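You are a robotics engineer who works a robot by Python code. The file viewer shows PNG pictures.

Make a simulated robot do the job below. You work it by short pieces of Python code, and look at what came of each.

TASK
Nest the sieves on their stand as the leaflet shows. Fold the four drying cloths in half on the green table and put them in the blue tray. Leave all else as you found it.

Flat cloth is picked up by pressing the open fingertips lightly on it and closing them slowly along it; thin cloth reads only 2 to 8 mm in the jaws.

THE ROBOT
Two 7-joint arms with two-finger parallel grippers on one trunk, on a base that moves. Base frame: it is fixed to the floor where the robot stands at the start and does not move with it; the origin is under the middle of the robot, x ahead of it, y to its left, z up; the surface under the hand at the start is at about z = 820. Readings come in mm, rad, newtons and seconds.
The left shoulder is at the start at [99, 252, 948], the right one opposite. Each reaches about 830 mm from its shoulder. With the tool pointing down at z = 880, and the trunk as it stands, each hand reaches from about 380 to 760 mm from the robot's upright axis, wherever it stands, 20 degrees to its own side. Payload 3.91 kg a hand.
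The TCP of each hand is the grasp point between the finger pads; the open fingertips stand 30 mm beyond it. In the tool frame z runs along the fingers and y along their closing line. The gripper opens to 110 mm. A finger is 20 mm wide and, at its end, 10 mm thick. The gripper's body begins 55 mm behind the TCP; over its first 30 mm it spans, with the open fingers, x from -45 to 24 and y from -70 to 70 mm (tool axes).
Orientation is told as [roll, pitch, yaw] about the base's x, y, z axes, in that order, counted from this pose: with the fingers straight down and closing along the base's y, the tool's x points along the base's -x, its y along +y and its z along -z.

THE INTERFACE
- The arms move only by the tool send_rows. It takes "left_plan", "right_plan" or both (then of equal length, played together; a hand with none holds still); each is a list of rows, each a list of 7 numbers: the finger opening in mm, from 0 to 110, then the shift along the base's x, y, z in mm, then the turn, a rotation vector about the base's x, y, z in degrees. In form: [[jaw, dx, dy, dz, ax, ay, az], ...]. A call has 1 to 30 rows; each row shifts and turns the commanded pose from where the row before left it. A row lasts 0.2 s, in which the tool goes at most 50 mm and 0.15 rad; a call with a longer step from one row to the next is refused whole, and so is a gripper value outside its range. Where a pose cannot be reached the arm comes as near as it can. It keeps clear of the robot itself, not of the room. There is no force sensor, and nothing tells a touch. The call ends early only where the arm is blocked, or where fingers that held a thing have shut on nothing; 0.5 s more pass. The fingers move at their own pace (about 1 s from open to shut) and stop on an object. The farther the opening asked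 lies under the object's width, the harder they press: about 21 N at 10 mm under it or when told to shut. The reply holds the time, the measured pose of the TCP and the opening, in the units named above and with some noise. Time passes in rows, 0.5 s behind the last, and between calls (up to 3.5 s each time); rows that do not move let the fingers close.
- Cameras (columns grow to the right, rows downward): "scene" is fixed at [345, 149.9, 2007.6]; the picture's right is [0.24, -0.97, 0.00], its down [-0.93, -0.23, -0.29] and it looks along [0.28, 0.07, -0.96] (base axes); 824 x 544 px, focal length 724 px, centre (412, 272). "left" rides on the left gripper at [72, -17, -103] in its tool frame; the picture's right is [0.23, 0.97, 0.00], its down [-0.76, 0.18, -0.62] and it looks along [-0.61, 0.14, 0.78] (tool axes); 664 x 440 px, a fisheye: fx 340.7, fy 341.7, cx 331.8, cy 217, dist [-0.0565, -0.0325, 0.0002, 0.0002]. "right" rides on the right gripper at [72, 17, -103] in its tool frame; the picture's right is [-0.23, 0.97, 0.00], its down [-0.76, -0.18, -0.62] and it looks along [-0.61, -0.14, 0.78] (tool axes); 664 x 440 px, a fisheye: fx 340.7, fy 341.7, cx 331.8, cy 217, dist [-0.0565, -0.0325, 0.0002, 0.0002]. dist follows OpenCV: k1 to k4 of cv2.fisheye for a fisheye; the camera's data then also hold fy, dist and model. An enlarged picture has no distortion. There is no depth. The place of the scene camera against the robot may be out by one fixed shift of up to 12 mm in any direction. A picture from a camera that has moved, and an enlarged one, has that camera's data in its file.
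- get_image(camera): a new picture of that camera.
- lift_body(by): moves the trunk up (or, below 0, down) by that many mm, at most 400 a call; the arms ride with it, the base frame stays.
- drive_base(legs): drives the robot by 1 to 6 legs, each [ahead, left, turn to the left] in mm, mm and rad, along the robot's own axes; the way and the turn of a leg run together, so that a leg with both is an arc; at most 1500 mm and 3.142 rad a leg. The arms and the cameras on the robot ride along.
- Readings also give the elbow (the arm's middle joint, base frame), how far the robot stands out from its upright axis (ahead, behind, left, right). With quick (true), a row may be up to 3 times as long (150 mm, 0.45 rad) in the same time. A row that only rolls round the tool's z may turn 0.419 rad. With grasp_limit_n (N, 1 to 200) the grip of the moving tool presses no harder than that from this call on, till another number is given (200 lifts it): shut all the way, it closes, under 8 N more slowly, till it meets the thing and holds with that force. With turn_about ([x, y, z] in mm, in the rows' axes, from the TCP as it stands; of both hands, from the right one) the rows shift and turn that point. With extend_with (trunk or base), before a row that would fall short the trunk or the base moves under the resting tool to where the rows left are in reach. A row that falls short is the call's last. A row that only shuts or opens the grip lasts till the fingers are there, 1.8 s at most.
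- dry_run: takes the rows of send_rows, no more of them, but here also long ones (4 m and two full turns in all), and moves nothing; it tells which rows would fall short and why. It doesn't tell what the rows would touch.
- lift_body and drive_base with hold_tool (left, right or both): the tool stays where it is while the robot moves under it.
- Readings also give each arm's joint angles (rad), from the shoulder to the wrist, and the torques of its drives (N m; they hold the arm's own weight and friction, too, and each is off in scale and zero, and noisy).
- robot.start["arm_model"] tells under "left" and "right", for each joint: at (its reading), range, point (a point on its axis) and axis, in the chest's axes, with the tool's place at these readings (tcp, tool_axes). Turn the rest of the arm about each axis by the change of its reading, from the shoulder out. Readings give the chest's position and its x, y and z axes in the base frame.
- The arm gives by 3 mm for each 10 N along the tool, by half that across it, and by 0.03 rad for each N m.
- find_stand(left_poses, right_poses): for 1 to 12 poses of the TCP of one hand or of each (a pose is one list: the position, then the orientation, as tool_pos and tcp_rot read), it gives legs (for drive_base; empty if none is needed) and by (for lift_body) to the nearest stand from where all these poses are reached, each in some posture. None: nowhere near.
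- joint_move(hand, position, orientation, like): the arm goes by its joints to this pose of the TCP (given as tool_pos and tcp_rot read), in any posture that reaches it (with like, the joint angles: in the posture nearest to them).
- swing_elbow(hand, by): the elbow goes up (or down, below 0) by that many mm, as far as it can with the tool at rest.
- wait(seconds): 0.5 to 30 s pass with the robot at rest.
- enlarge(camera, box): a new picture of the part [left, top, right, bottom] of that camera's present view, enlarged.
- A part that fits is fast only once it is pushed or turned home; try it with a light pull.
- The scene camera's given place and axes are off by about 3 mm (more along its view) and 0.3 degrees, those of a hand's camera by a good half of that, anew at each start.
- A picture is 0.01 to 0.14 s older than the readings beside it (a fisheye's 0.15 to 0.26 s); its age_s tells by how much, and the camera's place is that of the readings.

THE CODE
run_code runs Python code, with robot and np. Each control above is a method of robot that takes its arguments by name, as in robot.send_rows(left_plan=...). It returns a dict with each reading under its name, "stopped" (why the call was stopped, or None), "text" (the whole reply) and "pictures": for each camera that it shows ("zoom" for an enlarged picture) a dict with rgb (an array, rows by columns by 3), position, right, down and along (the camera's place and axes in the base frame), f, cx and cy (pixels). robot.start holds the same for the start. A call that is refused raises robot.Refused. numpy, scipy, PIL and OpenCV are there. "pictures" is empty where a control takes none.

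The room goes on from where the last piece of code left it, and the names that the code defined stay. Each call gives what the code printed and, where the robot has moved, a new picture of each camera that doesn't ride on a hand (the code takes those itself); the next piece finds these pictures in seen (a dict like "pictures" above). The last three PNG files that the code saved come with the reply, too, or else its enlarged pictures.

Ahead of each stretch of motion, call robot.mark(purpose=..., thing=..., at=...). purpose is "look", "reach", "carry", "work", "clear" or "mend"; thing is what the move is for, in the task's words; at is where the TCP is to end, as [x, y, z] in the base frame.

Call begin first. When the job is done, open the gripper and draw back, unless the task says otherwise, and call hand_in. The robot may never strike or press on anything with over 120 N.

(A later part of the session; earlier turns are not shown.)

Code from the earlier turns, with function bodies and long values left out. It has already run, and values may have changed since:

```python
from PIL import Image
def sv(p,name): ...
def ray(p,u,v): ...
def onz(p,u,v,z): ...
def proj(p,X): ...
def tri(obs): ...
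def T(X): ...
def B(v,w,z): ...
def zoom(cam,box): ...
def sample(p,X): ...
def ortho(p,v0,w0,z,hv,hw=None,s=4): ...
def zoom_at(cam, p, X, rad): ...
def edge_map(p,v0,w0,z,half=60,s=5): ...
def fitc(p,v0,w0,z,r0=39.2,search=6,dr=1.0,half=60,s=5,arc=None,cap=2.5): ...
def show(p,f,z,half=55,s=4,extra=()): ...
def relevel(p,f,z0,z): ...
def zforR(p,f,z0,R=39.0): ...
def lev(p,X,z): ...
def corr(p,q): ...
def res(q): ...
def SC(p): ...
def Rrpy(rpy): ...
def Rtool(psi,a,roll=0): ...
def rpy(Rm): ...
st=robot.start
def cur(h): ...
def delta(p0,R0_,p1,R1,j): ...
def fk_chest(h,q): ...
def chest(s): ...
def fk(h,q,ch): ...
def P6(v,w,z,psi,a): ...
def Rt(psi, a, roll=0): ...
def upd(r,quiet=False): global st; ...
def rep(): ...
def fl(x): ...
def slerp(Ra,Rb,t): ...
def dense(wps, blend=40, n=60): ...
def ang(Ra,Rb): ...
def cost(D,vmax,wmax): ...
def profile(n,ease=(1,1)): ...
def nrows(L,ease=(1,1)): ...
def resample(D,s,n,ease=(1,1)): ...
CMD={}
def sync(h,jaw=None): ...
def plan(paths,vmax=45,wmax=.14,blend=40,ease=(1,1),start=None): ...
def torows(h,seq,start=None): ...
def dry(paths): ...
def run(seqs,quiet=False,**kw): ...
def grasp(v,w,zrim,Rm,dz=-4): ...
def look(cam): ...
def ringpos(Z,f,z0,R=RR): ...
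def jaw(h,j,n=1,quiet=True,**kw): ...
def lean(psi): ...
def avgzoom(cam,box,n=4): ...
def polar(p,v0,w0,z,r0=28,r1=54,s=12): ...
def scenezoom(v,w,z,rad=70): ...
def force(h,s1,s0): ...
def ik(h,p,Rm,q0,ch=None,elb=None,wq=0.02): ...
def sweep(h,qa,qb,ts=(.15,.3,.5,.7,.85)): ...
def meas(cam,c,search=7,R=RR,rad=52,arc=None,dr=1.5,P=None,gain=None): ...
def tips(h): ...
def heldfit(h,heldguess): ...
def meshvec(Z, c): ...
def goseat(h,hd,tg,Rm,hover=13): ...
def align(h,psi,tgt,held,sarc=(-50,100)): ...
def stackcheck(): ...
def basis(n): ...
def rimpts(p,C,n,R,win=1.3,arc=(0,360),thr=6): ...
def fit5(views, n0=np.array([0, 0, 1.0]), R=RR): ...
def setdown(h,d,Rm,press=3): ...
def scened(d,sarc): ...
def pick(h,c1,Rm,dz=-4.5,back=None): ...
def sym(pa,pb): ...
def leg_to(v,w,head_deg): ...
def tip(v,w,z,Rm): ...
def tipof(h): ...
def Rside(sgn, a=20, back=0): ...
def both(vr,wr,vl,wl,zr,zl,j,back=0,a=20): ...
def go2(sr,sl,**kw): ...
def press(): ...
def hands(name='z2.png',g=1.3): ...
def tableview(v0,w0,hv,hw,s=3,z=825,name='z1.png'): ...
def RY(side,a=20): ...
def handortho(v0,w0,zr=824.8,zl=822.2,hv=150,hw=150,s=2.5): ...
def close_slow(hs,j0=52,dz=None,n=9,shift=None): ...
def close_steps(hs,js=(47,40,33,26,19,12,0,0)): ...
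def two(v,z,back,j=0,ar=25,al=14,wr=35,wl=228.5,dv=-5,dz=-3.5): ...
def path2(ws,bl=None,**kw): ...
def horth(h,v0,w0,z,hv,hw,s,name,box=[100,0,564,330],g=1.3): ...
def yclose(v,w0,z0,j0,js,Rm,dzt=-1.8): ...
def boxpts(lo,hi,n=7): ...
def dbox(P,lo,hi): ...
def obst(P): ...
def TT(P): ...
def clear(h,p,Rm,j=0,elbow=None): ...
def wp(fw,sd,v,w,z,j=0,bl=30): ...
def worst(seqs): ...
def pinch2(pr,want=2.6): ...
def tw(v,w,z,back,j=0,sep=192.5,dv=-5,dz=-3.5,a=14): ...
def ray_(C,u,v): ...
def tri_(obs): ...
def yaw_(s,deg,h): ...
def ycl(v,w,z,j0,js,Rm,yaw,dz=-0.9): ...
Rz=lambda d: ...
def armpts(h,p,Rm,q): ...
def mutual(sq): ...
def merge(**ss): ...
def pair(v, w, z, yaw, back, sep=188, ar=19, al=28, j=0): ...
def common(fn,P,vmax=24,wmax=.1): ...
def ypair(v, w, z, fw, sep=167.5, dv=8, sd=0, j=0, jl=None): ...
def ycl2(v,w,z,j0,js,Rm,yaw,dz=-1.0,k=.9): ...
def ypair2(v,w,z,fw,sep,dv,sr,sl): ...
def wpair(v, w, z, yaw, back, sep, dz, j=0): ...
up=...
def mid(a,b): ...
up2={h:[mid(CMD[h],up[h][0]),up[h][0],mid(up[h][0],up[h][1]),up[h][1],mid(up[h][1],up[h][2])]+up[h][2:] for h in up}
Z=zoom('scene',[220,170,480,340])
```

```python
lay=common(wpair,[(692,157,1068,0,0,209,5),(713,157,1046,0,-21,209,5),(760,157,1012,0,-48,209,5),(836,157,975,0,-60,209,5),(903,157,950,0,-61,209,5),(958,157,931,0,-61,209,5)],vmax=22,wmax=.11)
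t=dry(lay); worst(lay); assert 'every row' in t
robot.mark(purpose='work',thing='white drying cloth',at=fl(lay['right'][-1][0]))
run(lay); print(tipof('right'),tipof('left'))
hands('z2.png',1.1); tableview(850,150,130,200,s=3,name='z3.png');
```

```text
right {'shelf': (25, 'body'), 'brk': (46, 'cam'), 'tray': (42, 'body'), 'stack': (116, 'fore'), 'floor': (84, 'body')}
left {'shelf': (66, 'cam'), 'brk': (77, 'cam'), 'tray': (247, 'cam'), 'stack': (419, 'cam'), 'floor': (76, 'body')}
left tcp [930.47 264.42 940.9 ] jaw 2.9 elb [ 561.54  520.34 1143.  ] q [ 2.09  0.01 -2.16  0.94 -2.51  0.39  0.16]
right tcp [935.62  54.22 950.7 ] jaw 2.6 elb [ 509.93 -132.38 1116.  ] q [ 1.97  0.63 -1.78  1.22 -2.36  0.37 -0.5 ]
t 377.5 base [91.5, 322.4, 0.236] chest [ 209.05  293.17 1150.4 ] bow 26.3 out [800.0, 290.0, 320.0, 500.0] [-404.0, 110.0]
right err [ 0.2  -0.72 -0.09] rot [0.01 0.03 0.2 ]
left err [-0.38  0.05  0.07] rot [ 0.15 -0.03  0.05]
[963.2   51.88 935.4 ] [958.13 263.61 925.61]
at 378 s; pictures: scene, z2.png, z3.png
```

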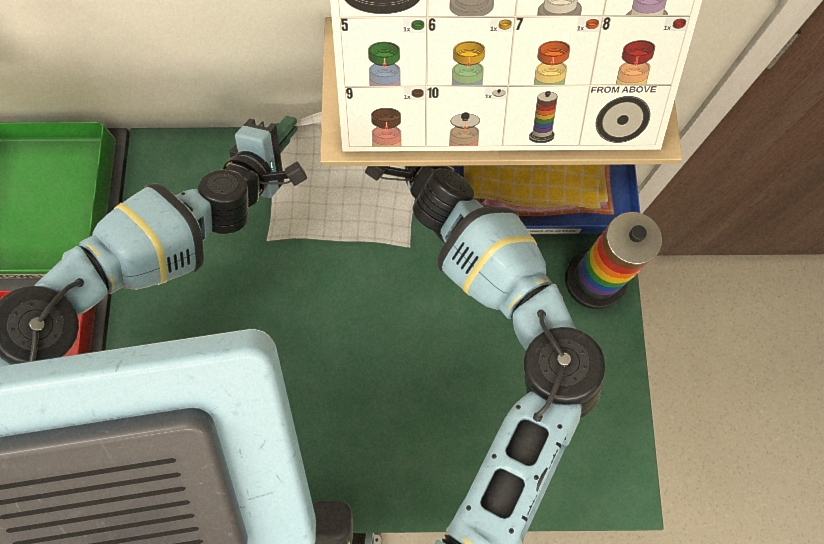

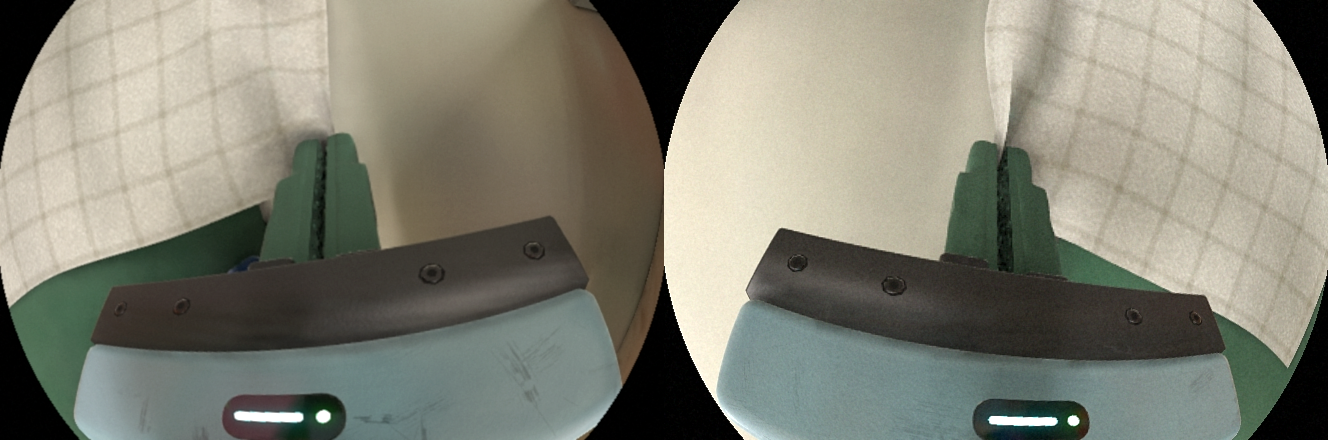

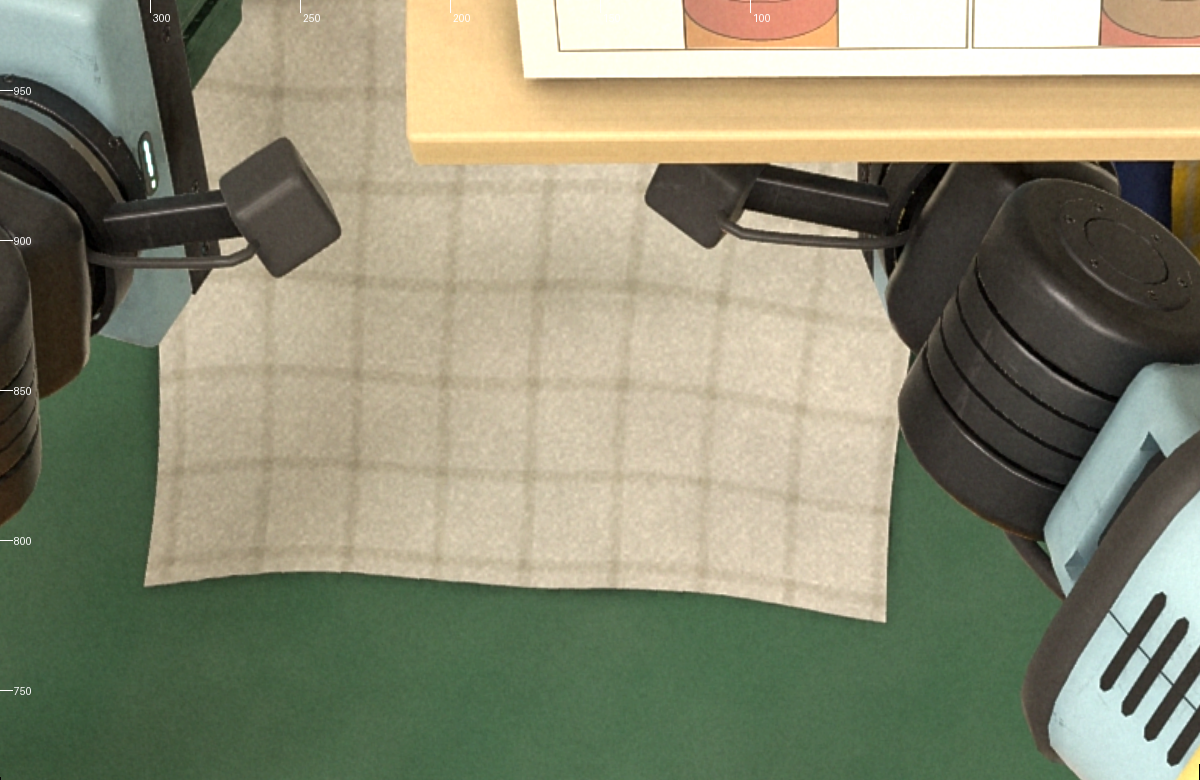

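```python
for vf,zf,b in ((980,938,-63),(978,946,-65),(976,952,-67)):
    mo=common(wpair,[(958,157,931,0,-61,209,5),(vf,155,zf,0,b,209,5)],vmax=14,wmax=.08)
    print(vf,zf,b,len(mo['right']),dry(mo)[:230]); worst(mo)
```

```text
980 938 -63 3 every row is in reach
right {'shelf': (24, 'wrist'), 'brk': (31, 'cam'), 'tray': (43, 'body'), 'stack': (116, 'fore'), 'floor': (85, 'body')}
left {'shelf': (76, 'cam'), 'brk': (65, 'cam'), 'tray': (246, 'cam'), 'stack': (434, 'cam'), 'floor': (77, 'body')}
978 946 -65 3 every row is in reach
right {'shelf': (23, 'wrist'), 'brk': (31, 'cam'), 'tray': (44, 'body'), 'stack': (116, 'fore'), 'floor': (86, 'body')}
left {'shelf': (73, 'cam'), 'brk': (66, 'cam'), 'tray': (247, 'cam'), 'stack': (434, 'cam'), 'floor': (78, 'body')}
976 952 -67 3 every row is in reach
right {'shelf': (25, 'wrist'), 'brk': (33, 'cam'), 'tray': (45, 'body'), 'stack': (116, 'fore'), 'floor': (87, 'body')}
left {'shelf': (73, 'cam'), 'brk': (68, 'cam'), 'tray': (247, 'cam'), 'stack': (434, 'cam'), 'floor': (79, 'body')}
at 378 s; pictures: scene
```

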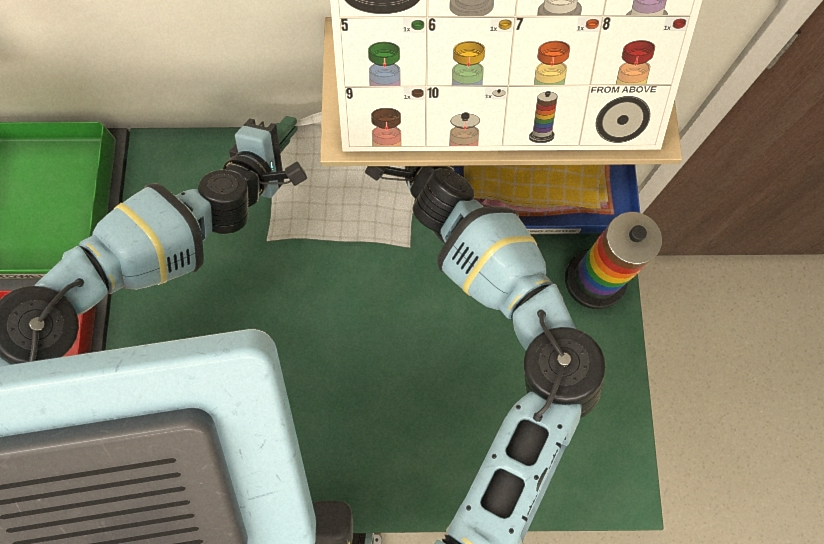

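```python
mo=common(wpair,[(958,157,931,0,-61,209,5),(975,155,952,1.5,-67,209,5)],vmax=12,wmax=.06); t=dry(mo); worst(mo); assert 'every row' in t
robot.mark(purpose='work',thing='white drying cloth',at=fl(mo['right'][-1][0]))
run(mo); print(tipof('right'),tipof('left'))
hands('z2.png',1.1); tableview(850,170,130,200,s=3,name='z3.png');
```

```text
right {'shelf': (25, 'wrist'), 'brk': (34, 'cam'), 'tray': (44, 'body'), 'stack': (113, 'fore'), 'floor': (86, 'body')}
left {'shelf': (71, 'cam'), 'brk': (66, 'cam'), 'tray': (246, 'cam'), 'stack': (431, 'cam'), 'floor': (78, 'body')}
left tcp [943.33 261.44 959.3 ] jaw 2.9 elb [ 561.7   517.21 1132.1 ] q [ 2.05  0.   -2.08  0.9  -2.71  0.45  0.24]
right tcp [953.94  52.89 969.1 ] jaw 2.6 elb [ 512.88 -125.89 1107.  ] q [ 1.93  0.61 -1.71  1.15 -2.48  0.3  -0.48]
t 379.0 base [91.5, 322.4, 0.236] chest [ 209.17  293.24 1150.4 ] bow 26.3 out [820.0, 290.0, 320.0, 490.0] [-404.0, 110.0]
right err [0.28 0.67 0.28] rot [-0.09 -0.04 -0.03]
left err [-0.32 -0.12  0.45] rot [ 0.17 -0.16  0.06]
[983.02  51.16 956.79] [972.48 261.4  947.05]
at 379 s; pictures: scene, z2.png, z3.png
```

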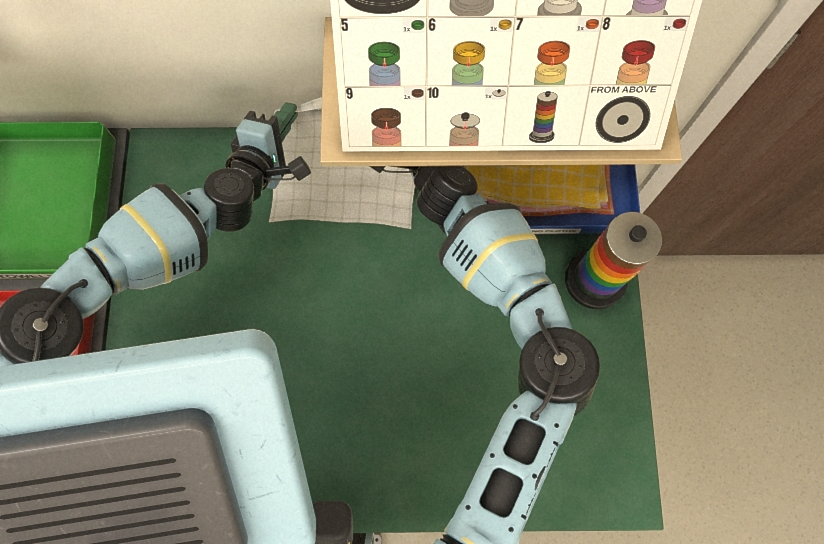

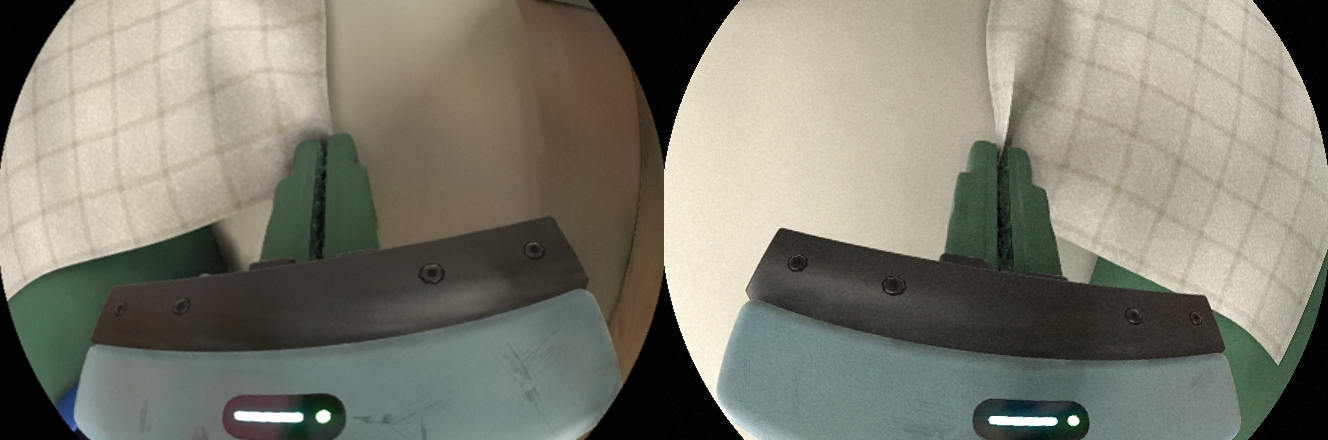

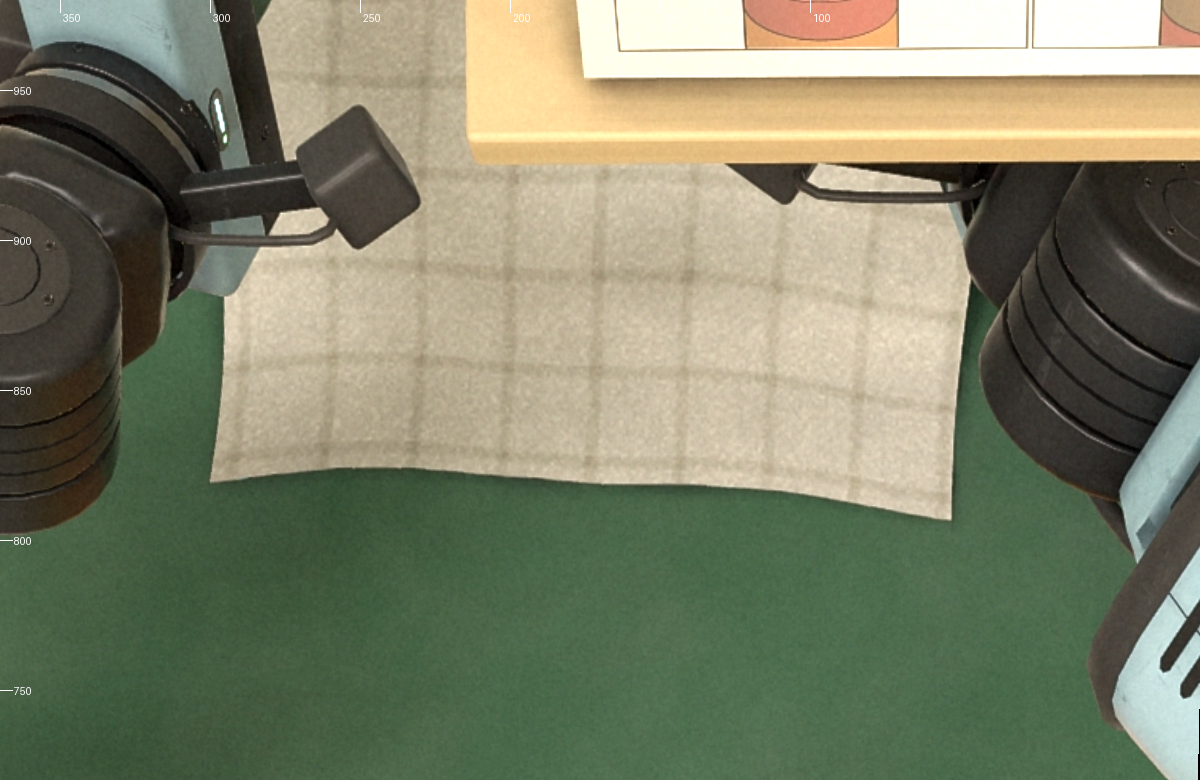

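```python
fb=common(wpair,[(975,155,952,1.5,-67,209,5),(964,157,914,0,-60,209,10),(934,160,890,-3,-47,209,10),(880,164,867,-6,-33,209,5),(833,167,832,-7.5,-14,209,0)],vmax=16,wmax=.1)
t=dry(fb); print(len(fb['right']),t,min(mutual(fb))); worst(fb)
cl=min(min(v[0] for v in clear('right',*s)[1].values()) for s in fb['right']); print(cl)
assert 'every row' in t and cl>=17
robot.mark(purpose='work',thing='white drying cloth',at=fl(fb['right'][-1][0]))
run(fb); print(tipof('right'),tipof('left'))
hands('z2.png',1.1); tableview(850,170,130,200,s=3,name='z3.png'); handortho(865,175,828,825,hv=90,hw=150,s=2.6);
```

```text
13 every row is in reach 73
right {'shelf': (21, 'wrist'), 'brk': (36, 'cam'), 'tray': (29, 'body'), 'stack': (114, 'fore'), 'floor': (63, 'body')}
left {'shelf': (76, 'cam'), 'brk': (68, 'cam'), 'tray': (238, 'cam'), 'stack': (431, 'cam'), 'floor': (55, 'body')}
21
left tcp [838.14 274.29 860.  ] jaw 2.9 elb [ 559.17  519.9  1104.9 ] q [ 1.95  0.02 -1.86  0.74 -1.21  0.93 -1.11]
right tcp [817.74  67.43 864.7 ] jaw 2.5 elb [ 515.06 -125.4  1133.9 ] q [ 2.04  0.6  -1.9   1.27 -1.45  0.92 -0.84]
t 382.2 base [91.5, 322.4, 0.236] chest [ 209.1   293.36 1150.5 ] bow 26.3 out [720.0, 290.0, 310.0, 490.0] [-404.0, 110.0]
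right err [0.63 0.62 0.11] rot [0.2  0.23 0.1 ]
left err [-1.54 -0.17  0.33] rot [-0.27 -0.15 -0.05]
[824.9   64.15 834.07] [845.65 272.27 829.35]
at 382 s; pictures: scene, z2.png, z3.png, z1.png
```

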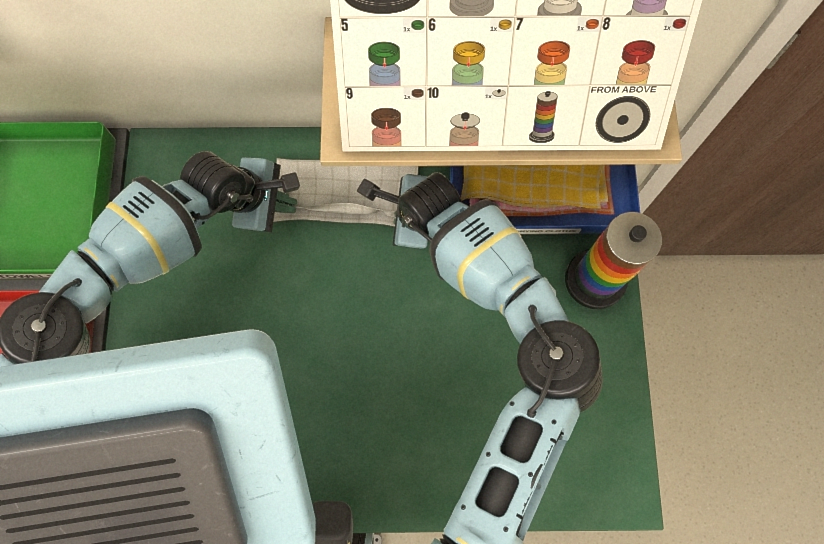

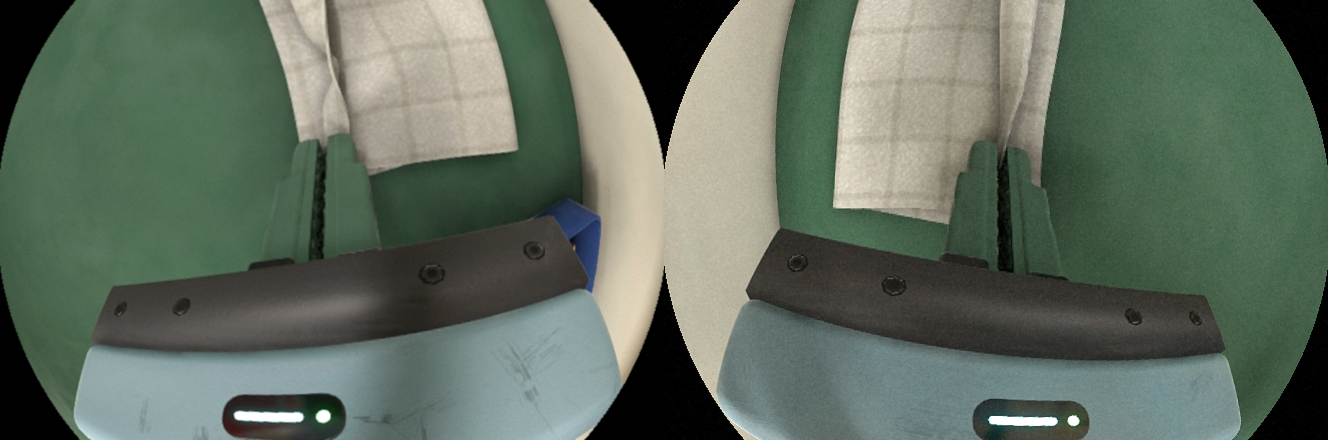

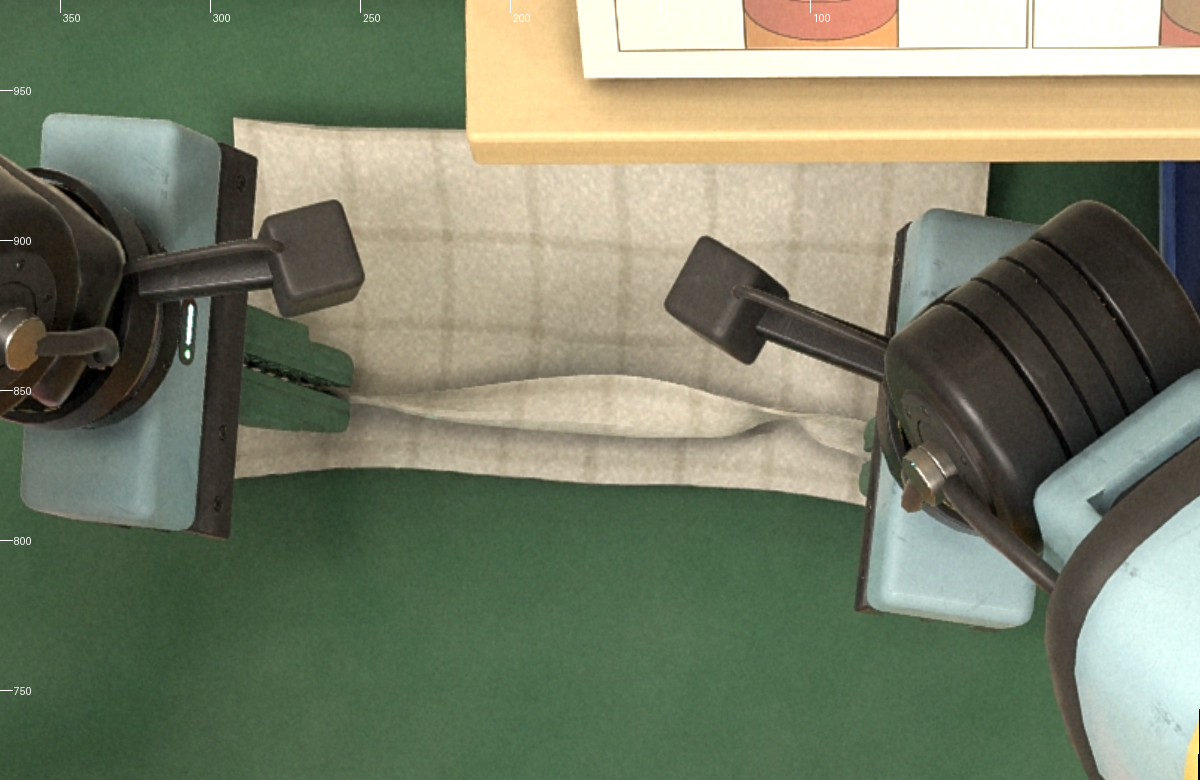

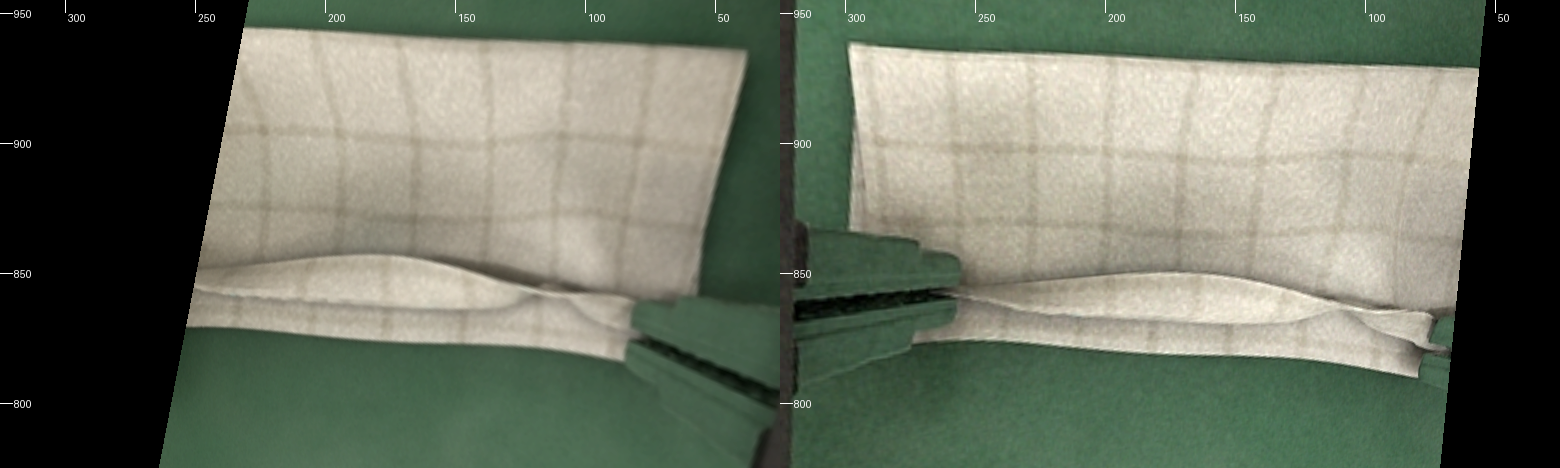

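```python
def wrel(dv,z,j,back=-13):
    return wpair(833-dv,167+dv*.1,z,-7.5,back,209,-1,j)
rows=[wrel(10,831,24),wrel(16,829,32),wrel(26,825.8,32),wrel(36,825.6,32),wrel(46,826,32),wrel(54,836,32,-16),wrel(58,852,32,-21)]
sq={'right':[(CMD['right'][0],CMD['right'][1],14)]+[r[0] for r in rows],'left':[(CMD['left'][0],CMD['left'][1],14)]+[r[1] for r in rows]}
t=dry(sq); print(t); worst(sq); assert 'every row' in t
robot.mark(purpose='clear',thing='white drying cloth',at=fl(sq['right'][-1][0]))
run(sq); print(tipof('right'),tipof('left'))
hands('z2.png',1.1); tableview(850,170,130,200,s=3,name='z3.png'); handortho(865,175,828,825,hv=90,hw=150,s=2.6);
```

```text
every row is in reach
right {'shelf': (26, 'wrist'), 'brk': (86, 'cam'), 'tray': (42, 'body'), 'stack': (125, 'fore'), 'floor': (57, 'body')}
left {'shelf': (106, 'cam'), 'brk': (109, 'cam'), 'tray': (248, 'cam'), 'stack': (440, 'cam'), 'floor': (53, 'body')}
left tcp [777.68 280.6  878.9 ] jaw 32.1 elb [ 558.72  588.   1161.9 ] q [ 2.13  0.21 -2.04  1.34 -1.47  0.67 -0.63]
right tcp [755.28  73.1  882.3 ] jaw 31.7 elb [ 481.41 -173.94 1156.1 ] q [ 2.13  0.78 -1.98  1.71 -1.77  0.84 -0.46]
t 384.6 base [91.4, 322.3, 0.236] chest [ 209.22  293.02 1150.2 ] bow 26.4 out [660.0, 290.0, 380.0, 540.0] [-404.0, 110.0]
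right err [-0.2   0.01 -0.63] rot [0.02 0.22 0.05]
left err [-0.34 -0.14 -0.11] rot [-0.   -0.06  0.26]
[766.06  69.25 852.82] [788.84 278.3  849.4 ]
at 385 s; pictures: scene, z2.png, z3.png, z1.png
```

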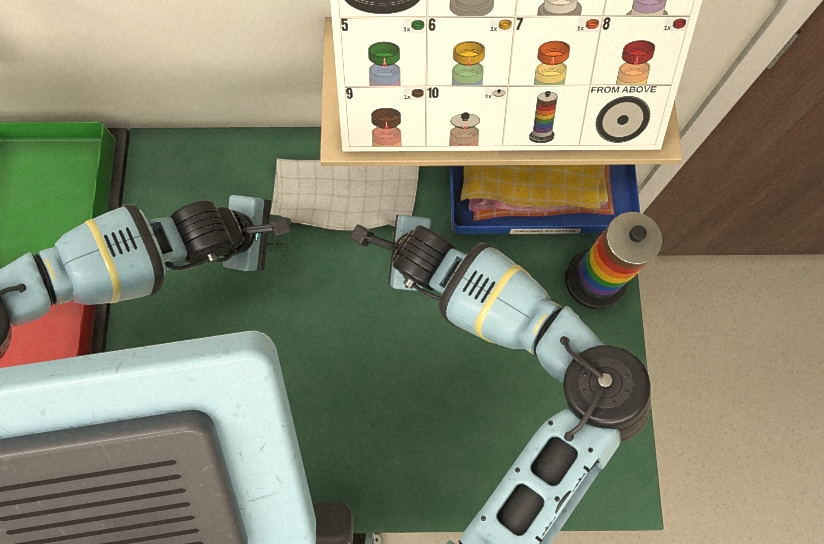

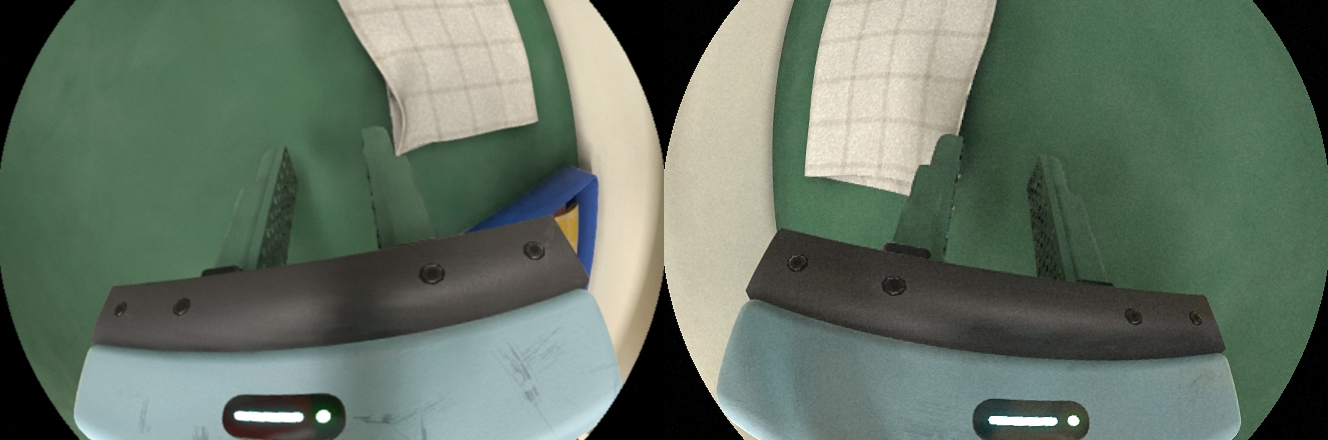

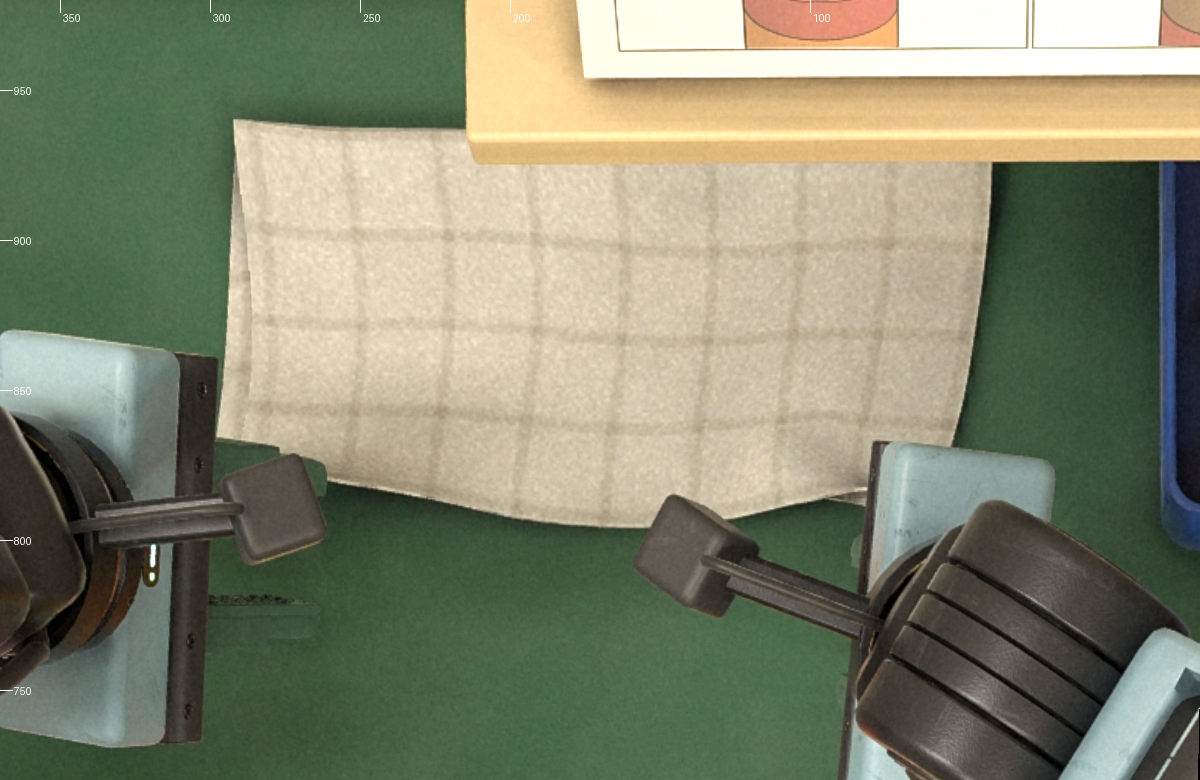

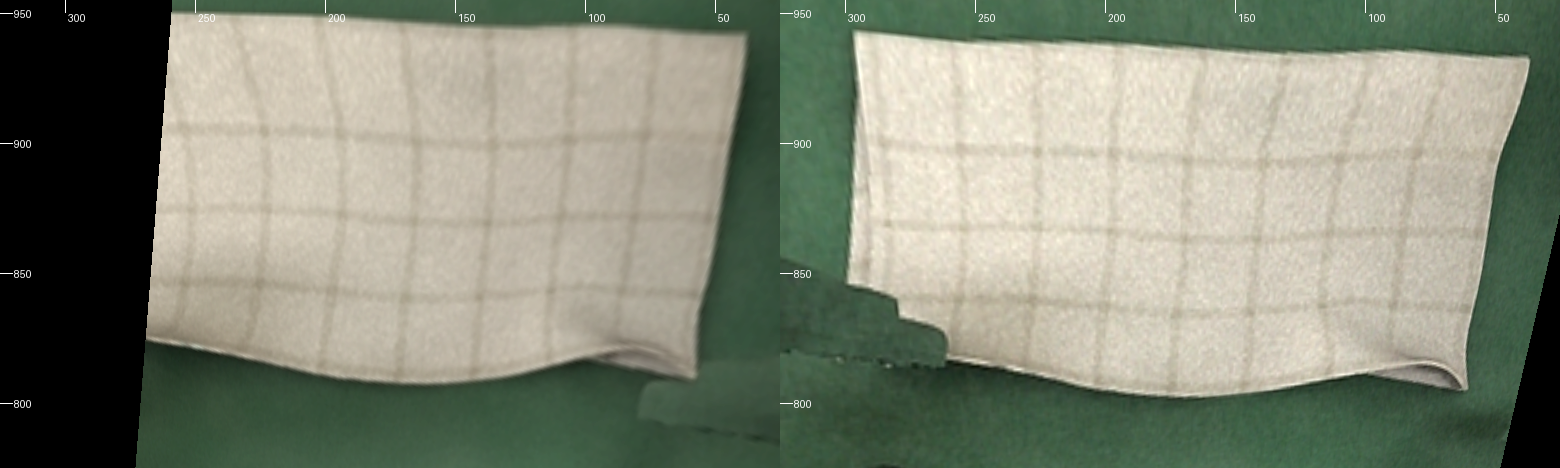

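```python
Rh=Rz(-6)@RY(0,34); Rm2=slerp(CMD['right'][1],Rh,.5); Rl=Rside(-1,14,-10)
sr=plan({'right':[(tip(808,68,872,Rm2),Rm2,44,20),(tip(858,64,860,Rh),Rh,54,0)]},vmax=30,wmax=.14)['right']
sl=plan({'left':[(tip(740,340,900,Rside(-1,18,-16)),Rside(-1,18,-16),50,40),(tip(620,470,980,Rl),Rl,80,0)]},vmax=34,wmax=.14)['left']
sq=merge(right=sr,left=sl); t=dry(sq); m=mutual(sq); print(len(sr),len(sl),t,min(m)); worst(sq); assert 'every row' in t and min(m)>25
assert min(min(v[0] for v in clear('right',*s)[1].values()) for s in sq['right'])>=17
robot.mark(purpose='reach',thing='white drying cloth',at=fl(sq['right'][-1][0]))
run(sq); print(tipof('right'),tipof('left'))
hands('z2.png',1.1); horth('right',875,90,827,100,120,4,'z1.png',g=1.0); tableview(850,170,130,200,s=3,name='z3.png');
```

```text
13 11 every row is in reach 80
right {'shelf': (32, 'wrist'), 'brk': (61, 'cam'), 'tray': (35, 'fing'), 'stack': (138, 'fore'), 'floor': (72, 'body')}
left {'shelf': (106, 'cam'), 'brk': (164, 'cam'), 'tray': (274, 'fing'), 'stack': (446, 'cam'), 'floor': (75, 'body')}
left tcp [ 613.43  468.15 1010.6 ] jaw 79.0 elb [ 438.49  780.72 1254.2 ] q [ 2.58  0.87 -2.06  2.15 -1.38  1.05 -0.39]
right tcp [850.15  65.59 890.6 ] jaw 53.7 elb [ 518.44 -120.06 1123.9 ] q [ 1.99  0.58 -1.8   1.4  -2.11  1.    1.15]
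t 387.6 base [91.5, 322.4, 0.236] chest [ 209.1   293.36 1150.9 ] bow 26.3 out [710.0, 290.0, 560.0, 480.0] [-404.0, 110.0]
right err [0.59 0.7  0.14] rot [ 0.23  0.06 -0.03]
left err [-1.1   0.59 -0.45] rot [ 0.1  -0.05  0.01]
[858.59  64.83 860.13] [618.94 470.64 979.56]
at 388 s; pictures: scene, z2.png, z1.png, z3.png
```

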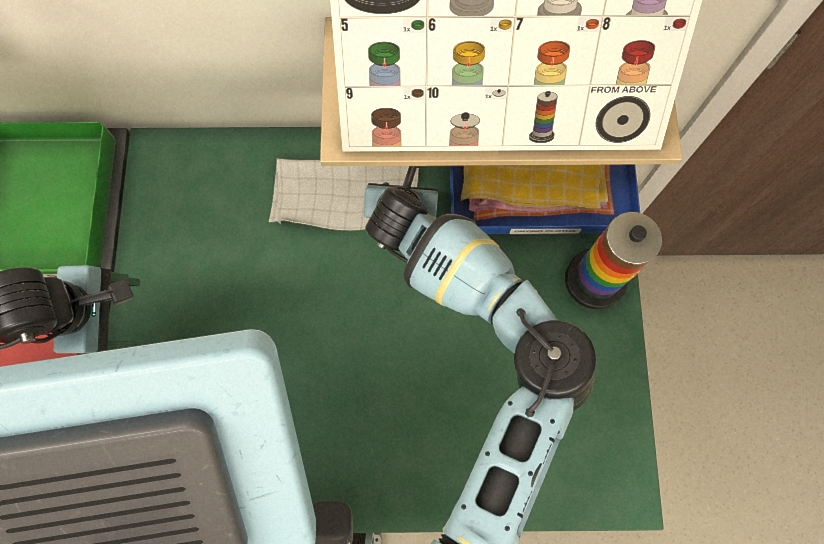

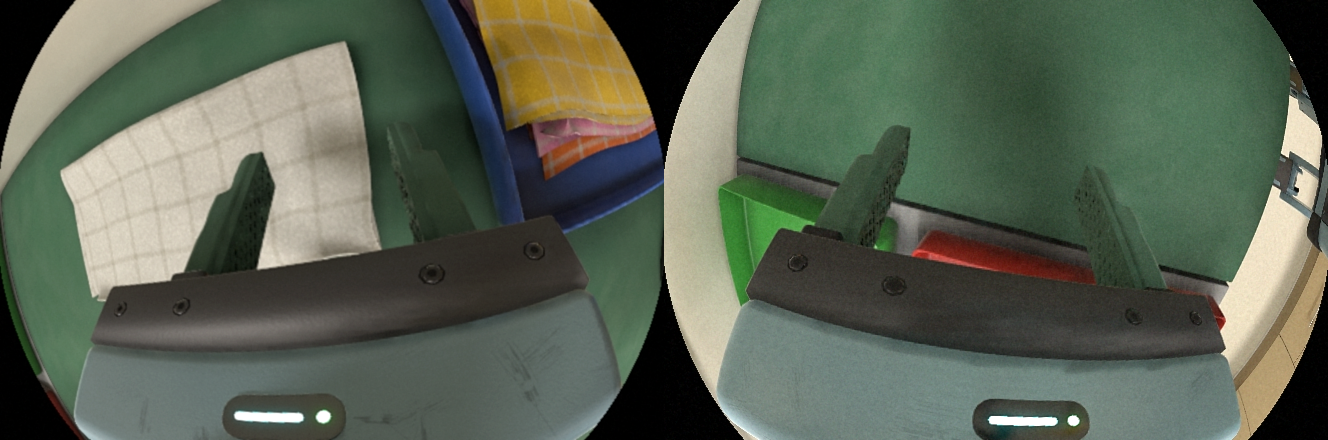

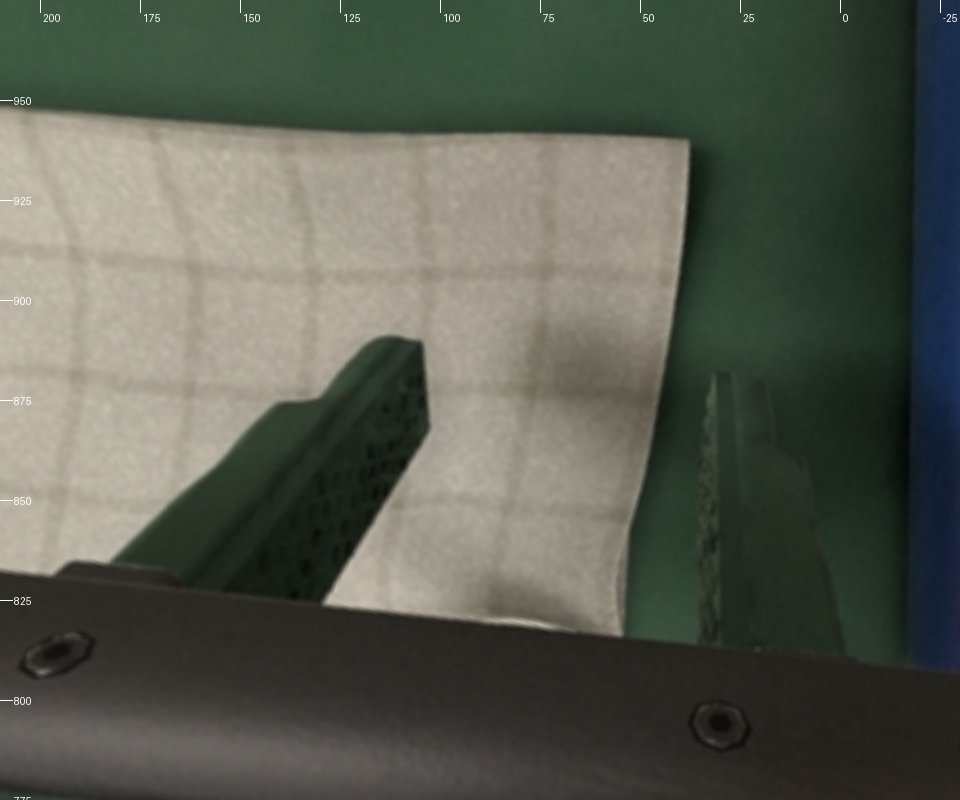

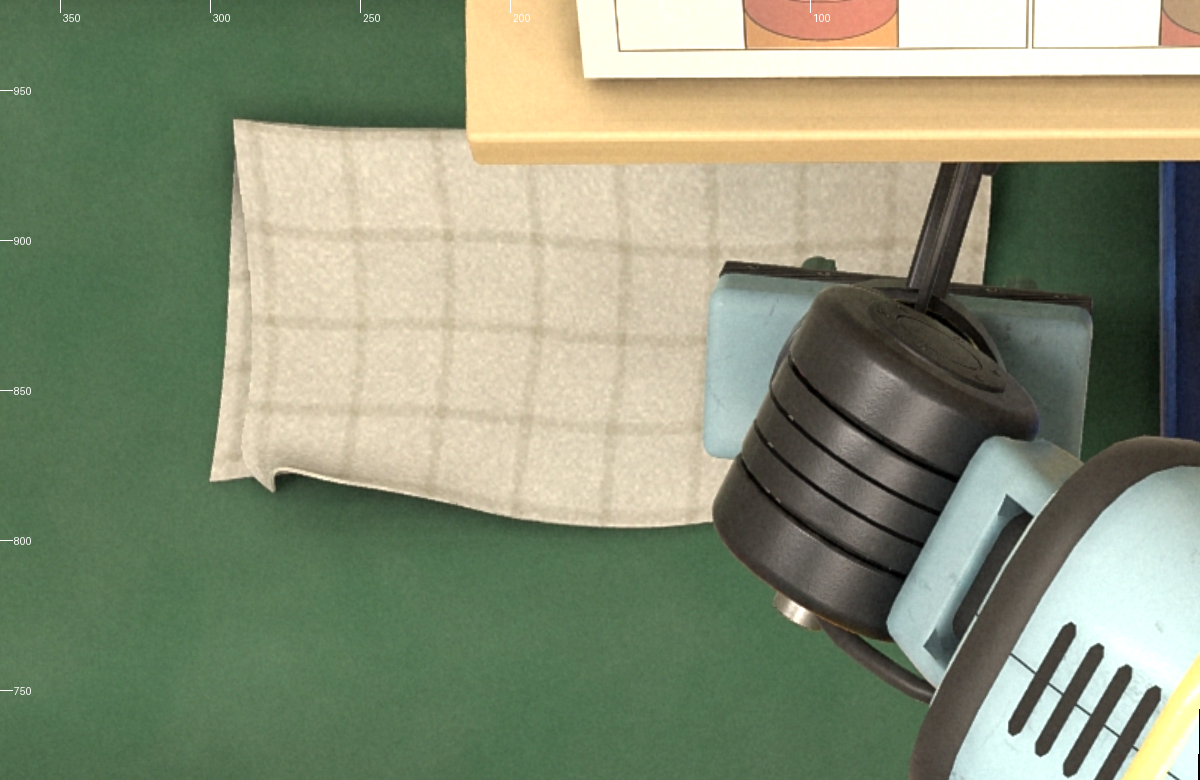

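```python
Ry=Rz(-7)@RY(-4.5,22); R1=Rz(-7)@RY(-3,26); s_free=st
sq=plan({'right':[(tip(869,66.5,838,R1),R1,54,8),(tip(869,66.5,821.8,Ry),Ry,54,0)]},vmax=12,wmax=.08); worst(sq)
robot.mark(purpose='reach',thing='white drying cloth',at=fl(sq['right'][-1][0]))
run(sq,quiet=True); pr=cur('right')[0][2]-CMD['right'][0][2]; print(tipof('right'),'pressed',pr)
im0=look('right')['rgb']
assert 0.8<pr<3.5
run({'right':ycl(869,66.5,821.8,54,[50,46,42,38,34,30,26,22,18,14,8,0,0],Ry,-7,dz=-1.2)}); print(tipof('right'))
Image.fromarray(np.clip(np.hstack([im0,look('right')['rgb']])*1.1,0,255).astype(np.uint8)).save('z2.png'); horth('right',880,90,827,100,120,4,'z1.png',g=1.1);
```

```text
right {'shelf': (26, 'wrist'), 'brk': (61, 'cam'), 'tray': (17, 'body'), 'stack': (145, 'fore'), 'floor': (56, 'body')}
[868.85  66.67 824.24] pressed 2.435712251675909
left tcp [ 613.67  467.47 1011.  ] jaw 79.0 elb [ 438.16  779.78 1254.  ] q [ 2.58  0.86 -2.06  2.15 -1.38  1.05 -0.39]
right tcp [869.08  82.54 854.8 ] jaw 3.8 elb [ 537.27  -73.11 1100.2 ] q [ 1.91  0.43 -1.72  1.06 -1.81  1.02  0.85]
t 391.9 base [91.5, 322.4, 0.236] chest [ 208.37  292.92 1150.8 ] bow 26.3 out [750.0, 290.0, 560.0, 440.0] [-404.0, 110.0]
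right err [ 0.   -0.7   2.74] rot [-0.23 -0.21  0.18]
[871.41  84.61 823.33]
at 392 s; pictures: scene, z2.png, z1.png
```

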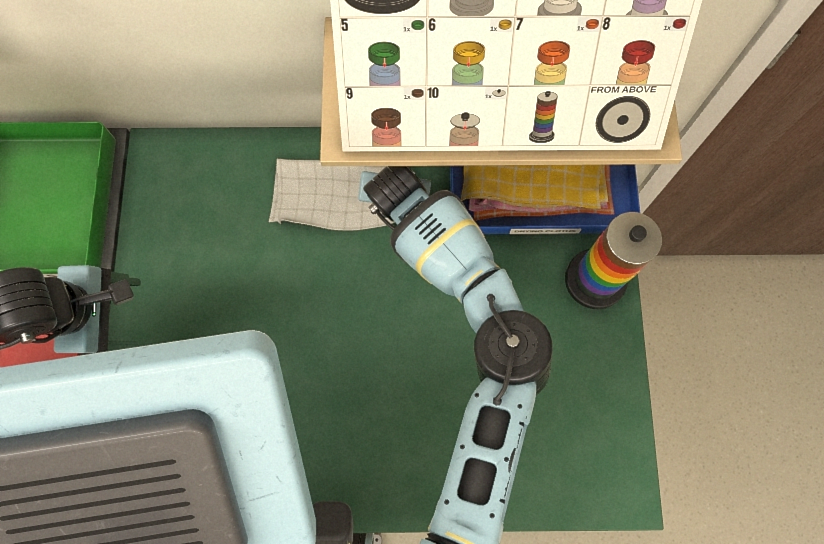

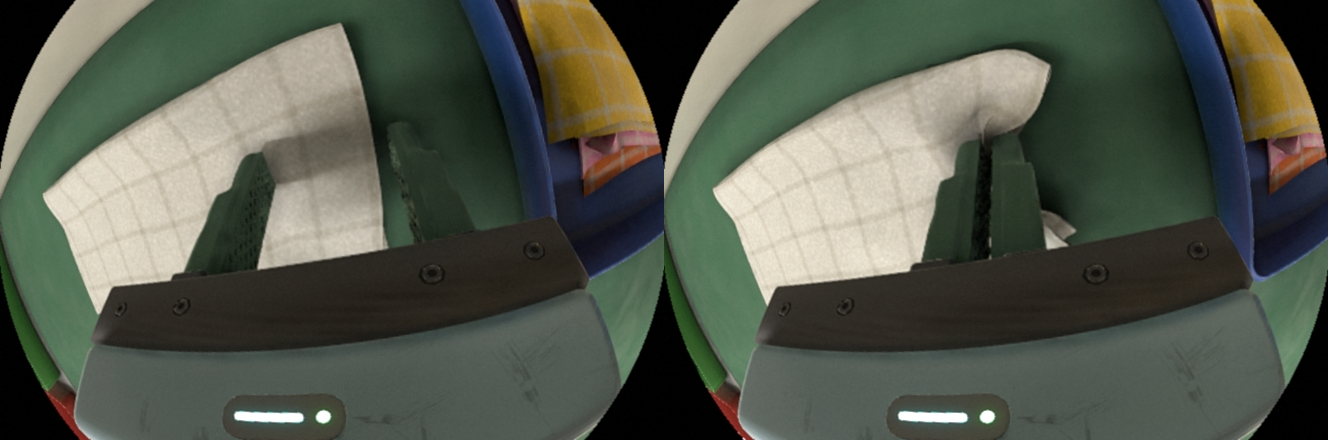

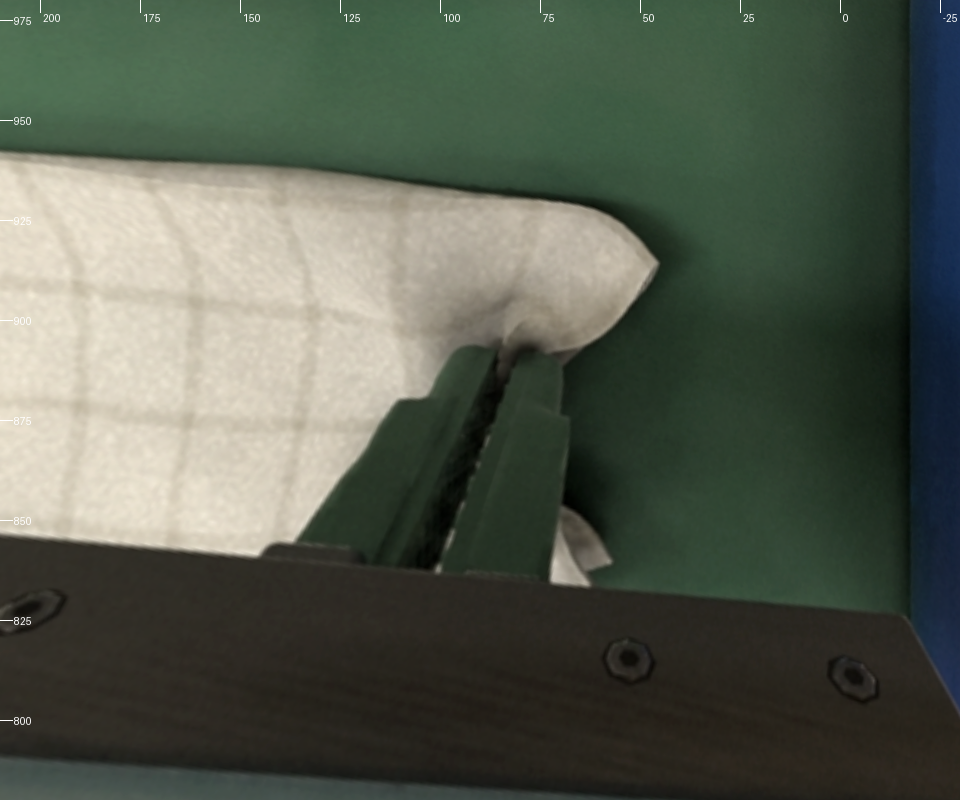

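```python
ws=[wp(34,12,875,73,862,bl=15),wp(40,30,881,42,902,bl=0)]
sq=plan({'right':ws},vmax=18,wmax=.1); t=dry(sq); worst(sq); assert 'every row' in t
robot.mark(purpose='carry',thing='white drying cloth',at=fl(wp(27,38,890,-255,870)[0]))
run(sq); print(tipof('right'))
hands('z2.png',1.1); Z=zoom('scene',[270,140,490,260]); Image.fromarray(np.clip(Z['rgb']*1.1,0,255).astype(np.uint8)).save('z1.png')
Z=zoom('right',[270,20,450,270]); Image.fromarray(np.clip(Z['rgb']*1.2,0,255).astype(np.uint8)).save('z3.png')
```

```text
right {'shelf': (24, 'wrist'), 'brk': (23, 'cam'), 'tray': (34, 'body'), 'stack': (159, 'fore'), 'floor': (59, 'body')}
left tcp [ 614.2   467.54 1010.9 ] jaw 79.0 elb [ 438.03  779.7  1252.9 ] q [ 2.58  0.87 -2.06  2.15 -1.37  1.05 -0.39]
right tcp [869.67  56.64 927.6 ] jaw 2.9 elb [ 538.87  -73.71 1157.9 ] q [ 2.12  0.43 -2.    1.36 -2.3   1.22  1.01]
t 394.1 base [91.5, 322.4, 0.236] chest [ 209.36  293.19 1149.7 ] bow 26.4 out [730.0, 290.0, 560.0, 440.0] [-404.0, 110.0]
right err [ 0.3  -0.07  0.13] rot [-0.01  0.16  0.22]
[881.28  41.99 902.09]
at 394 s; pictures: scene, z2.png, z1.png, z3.png
```

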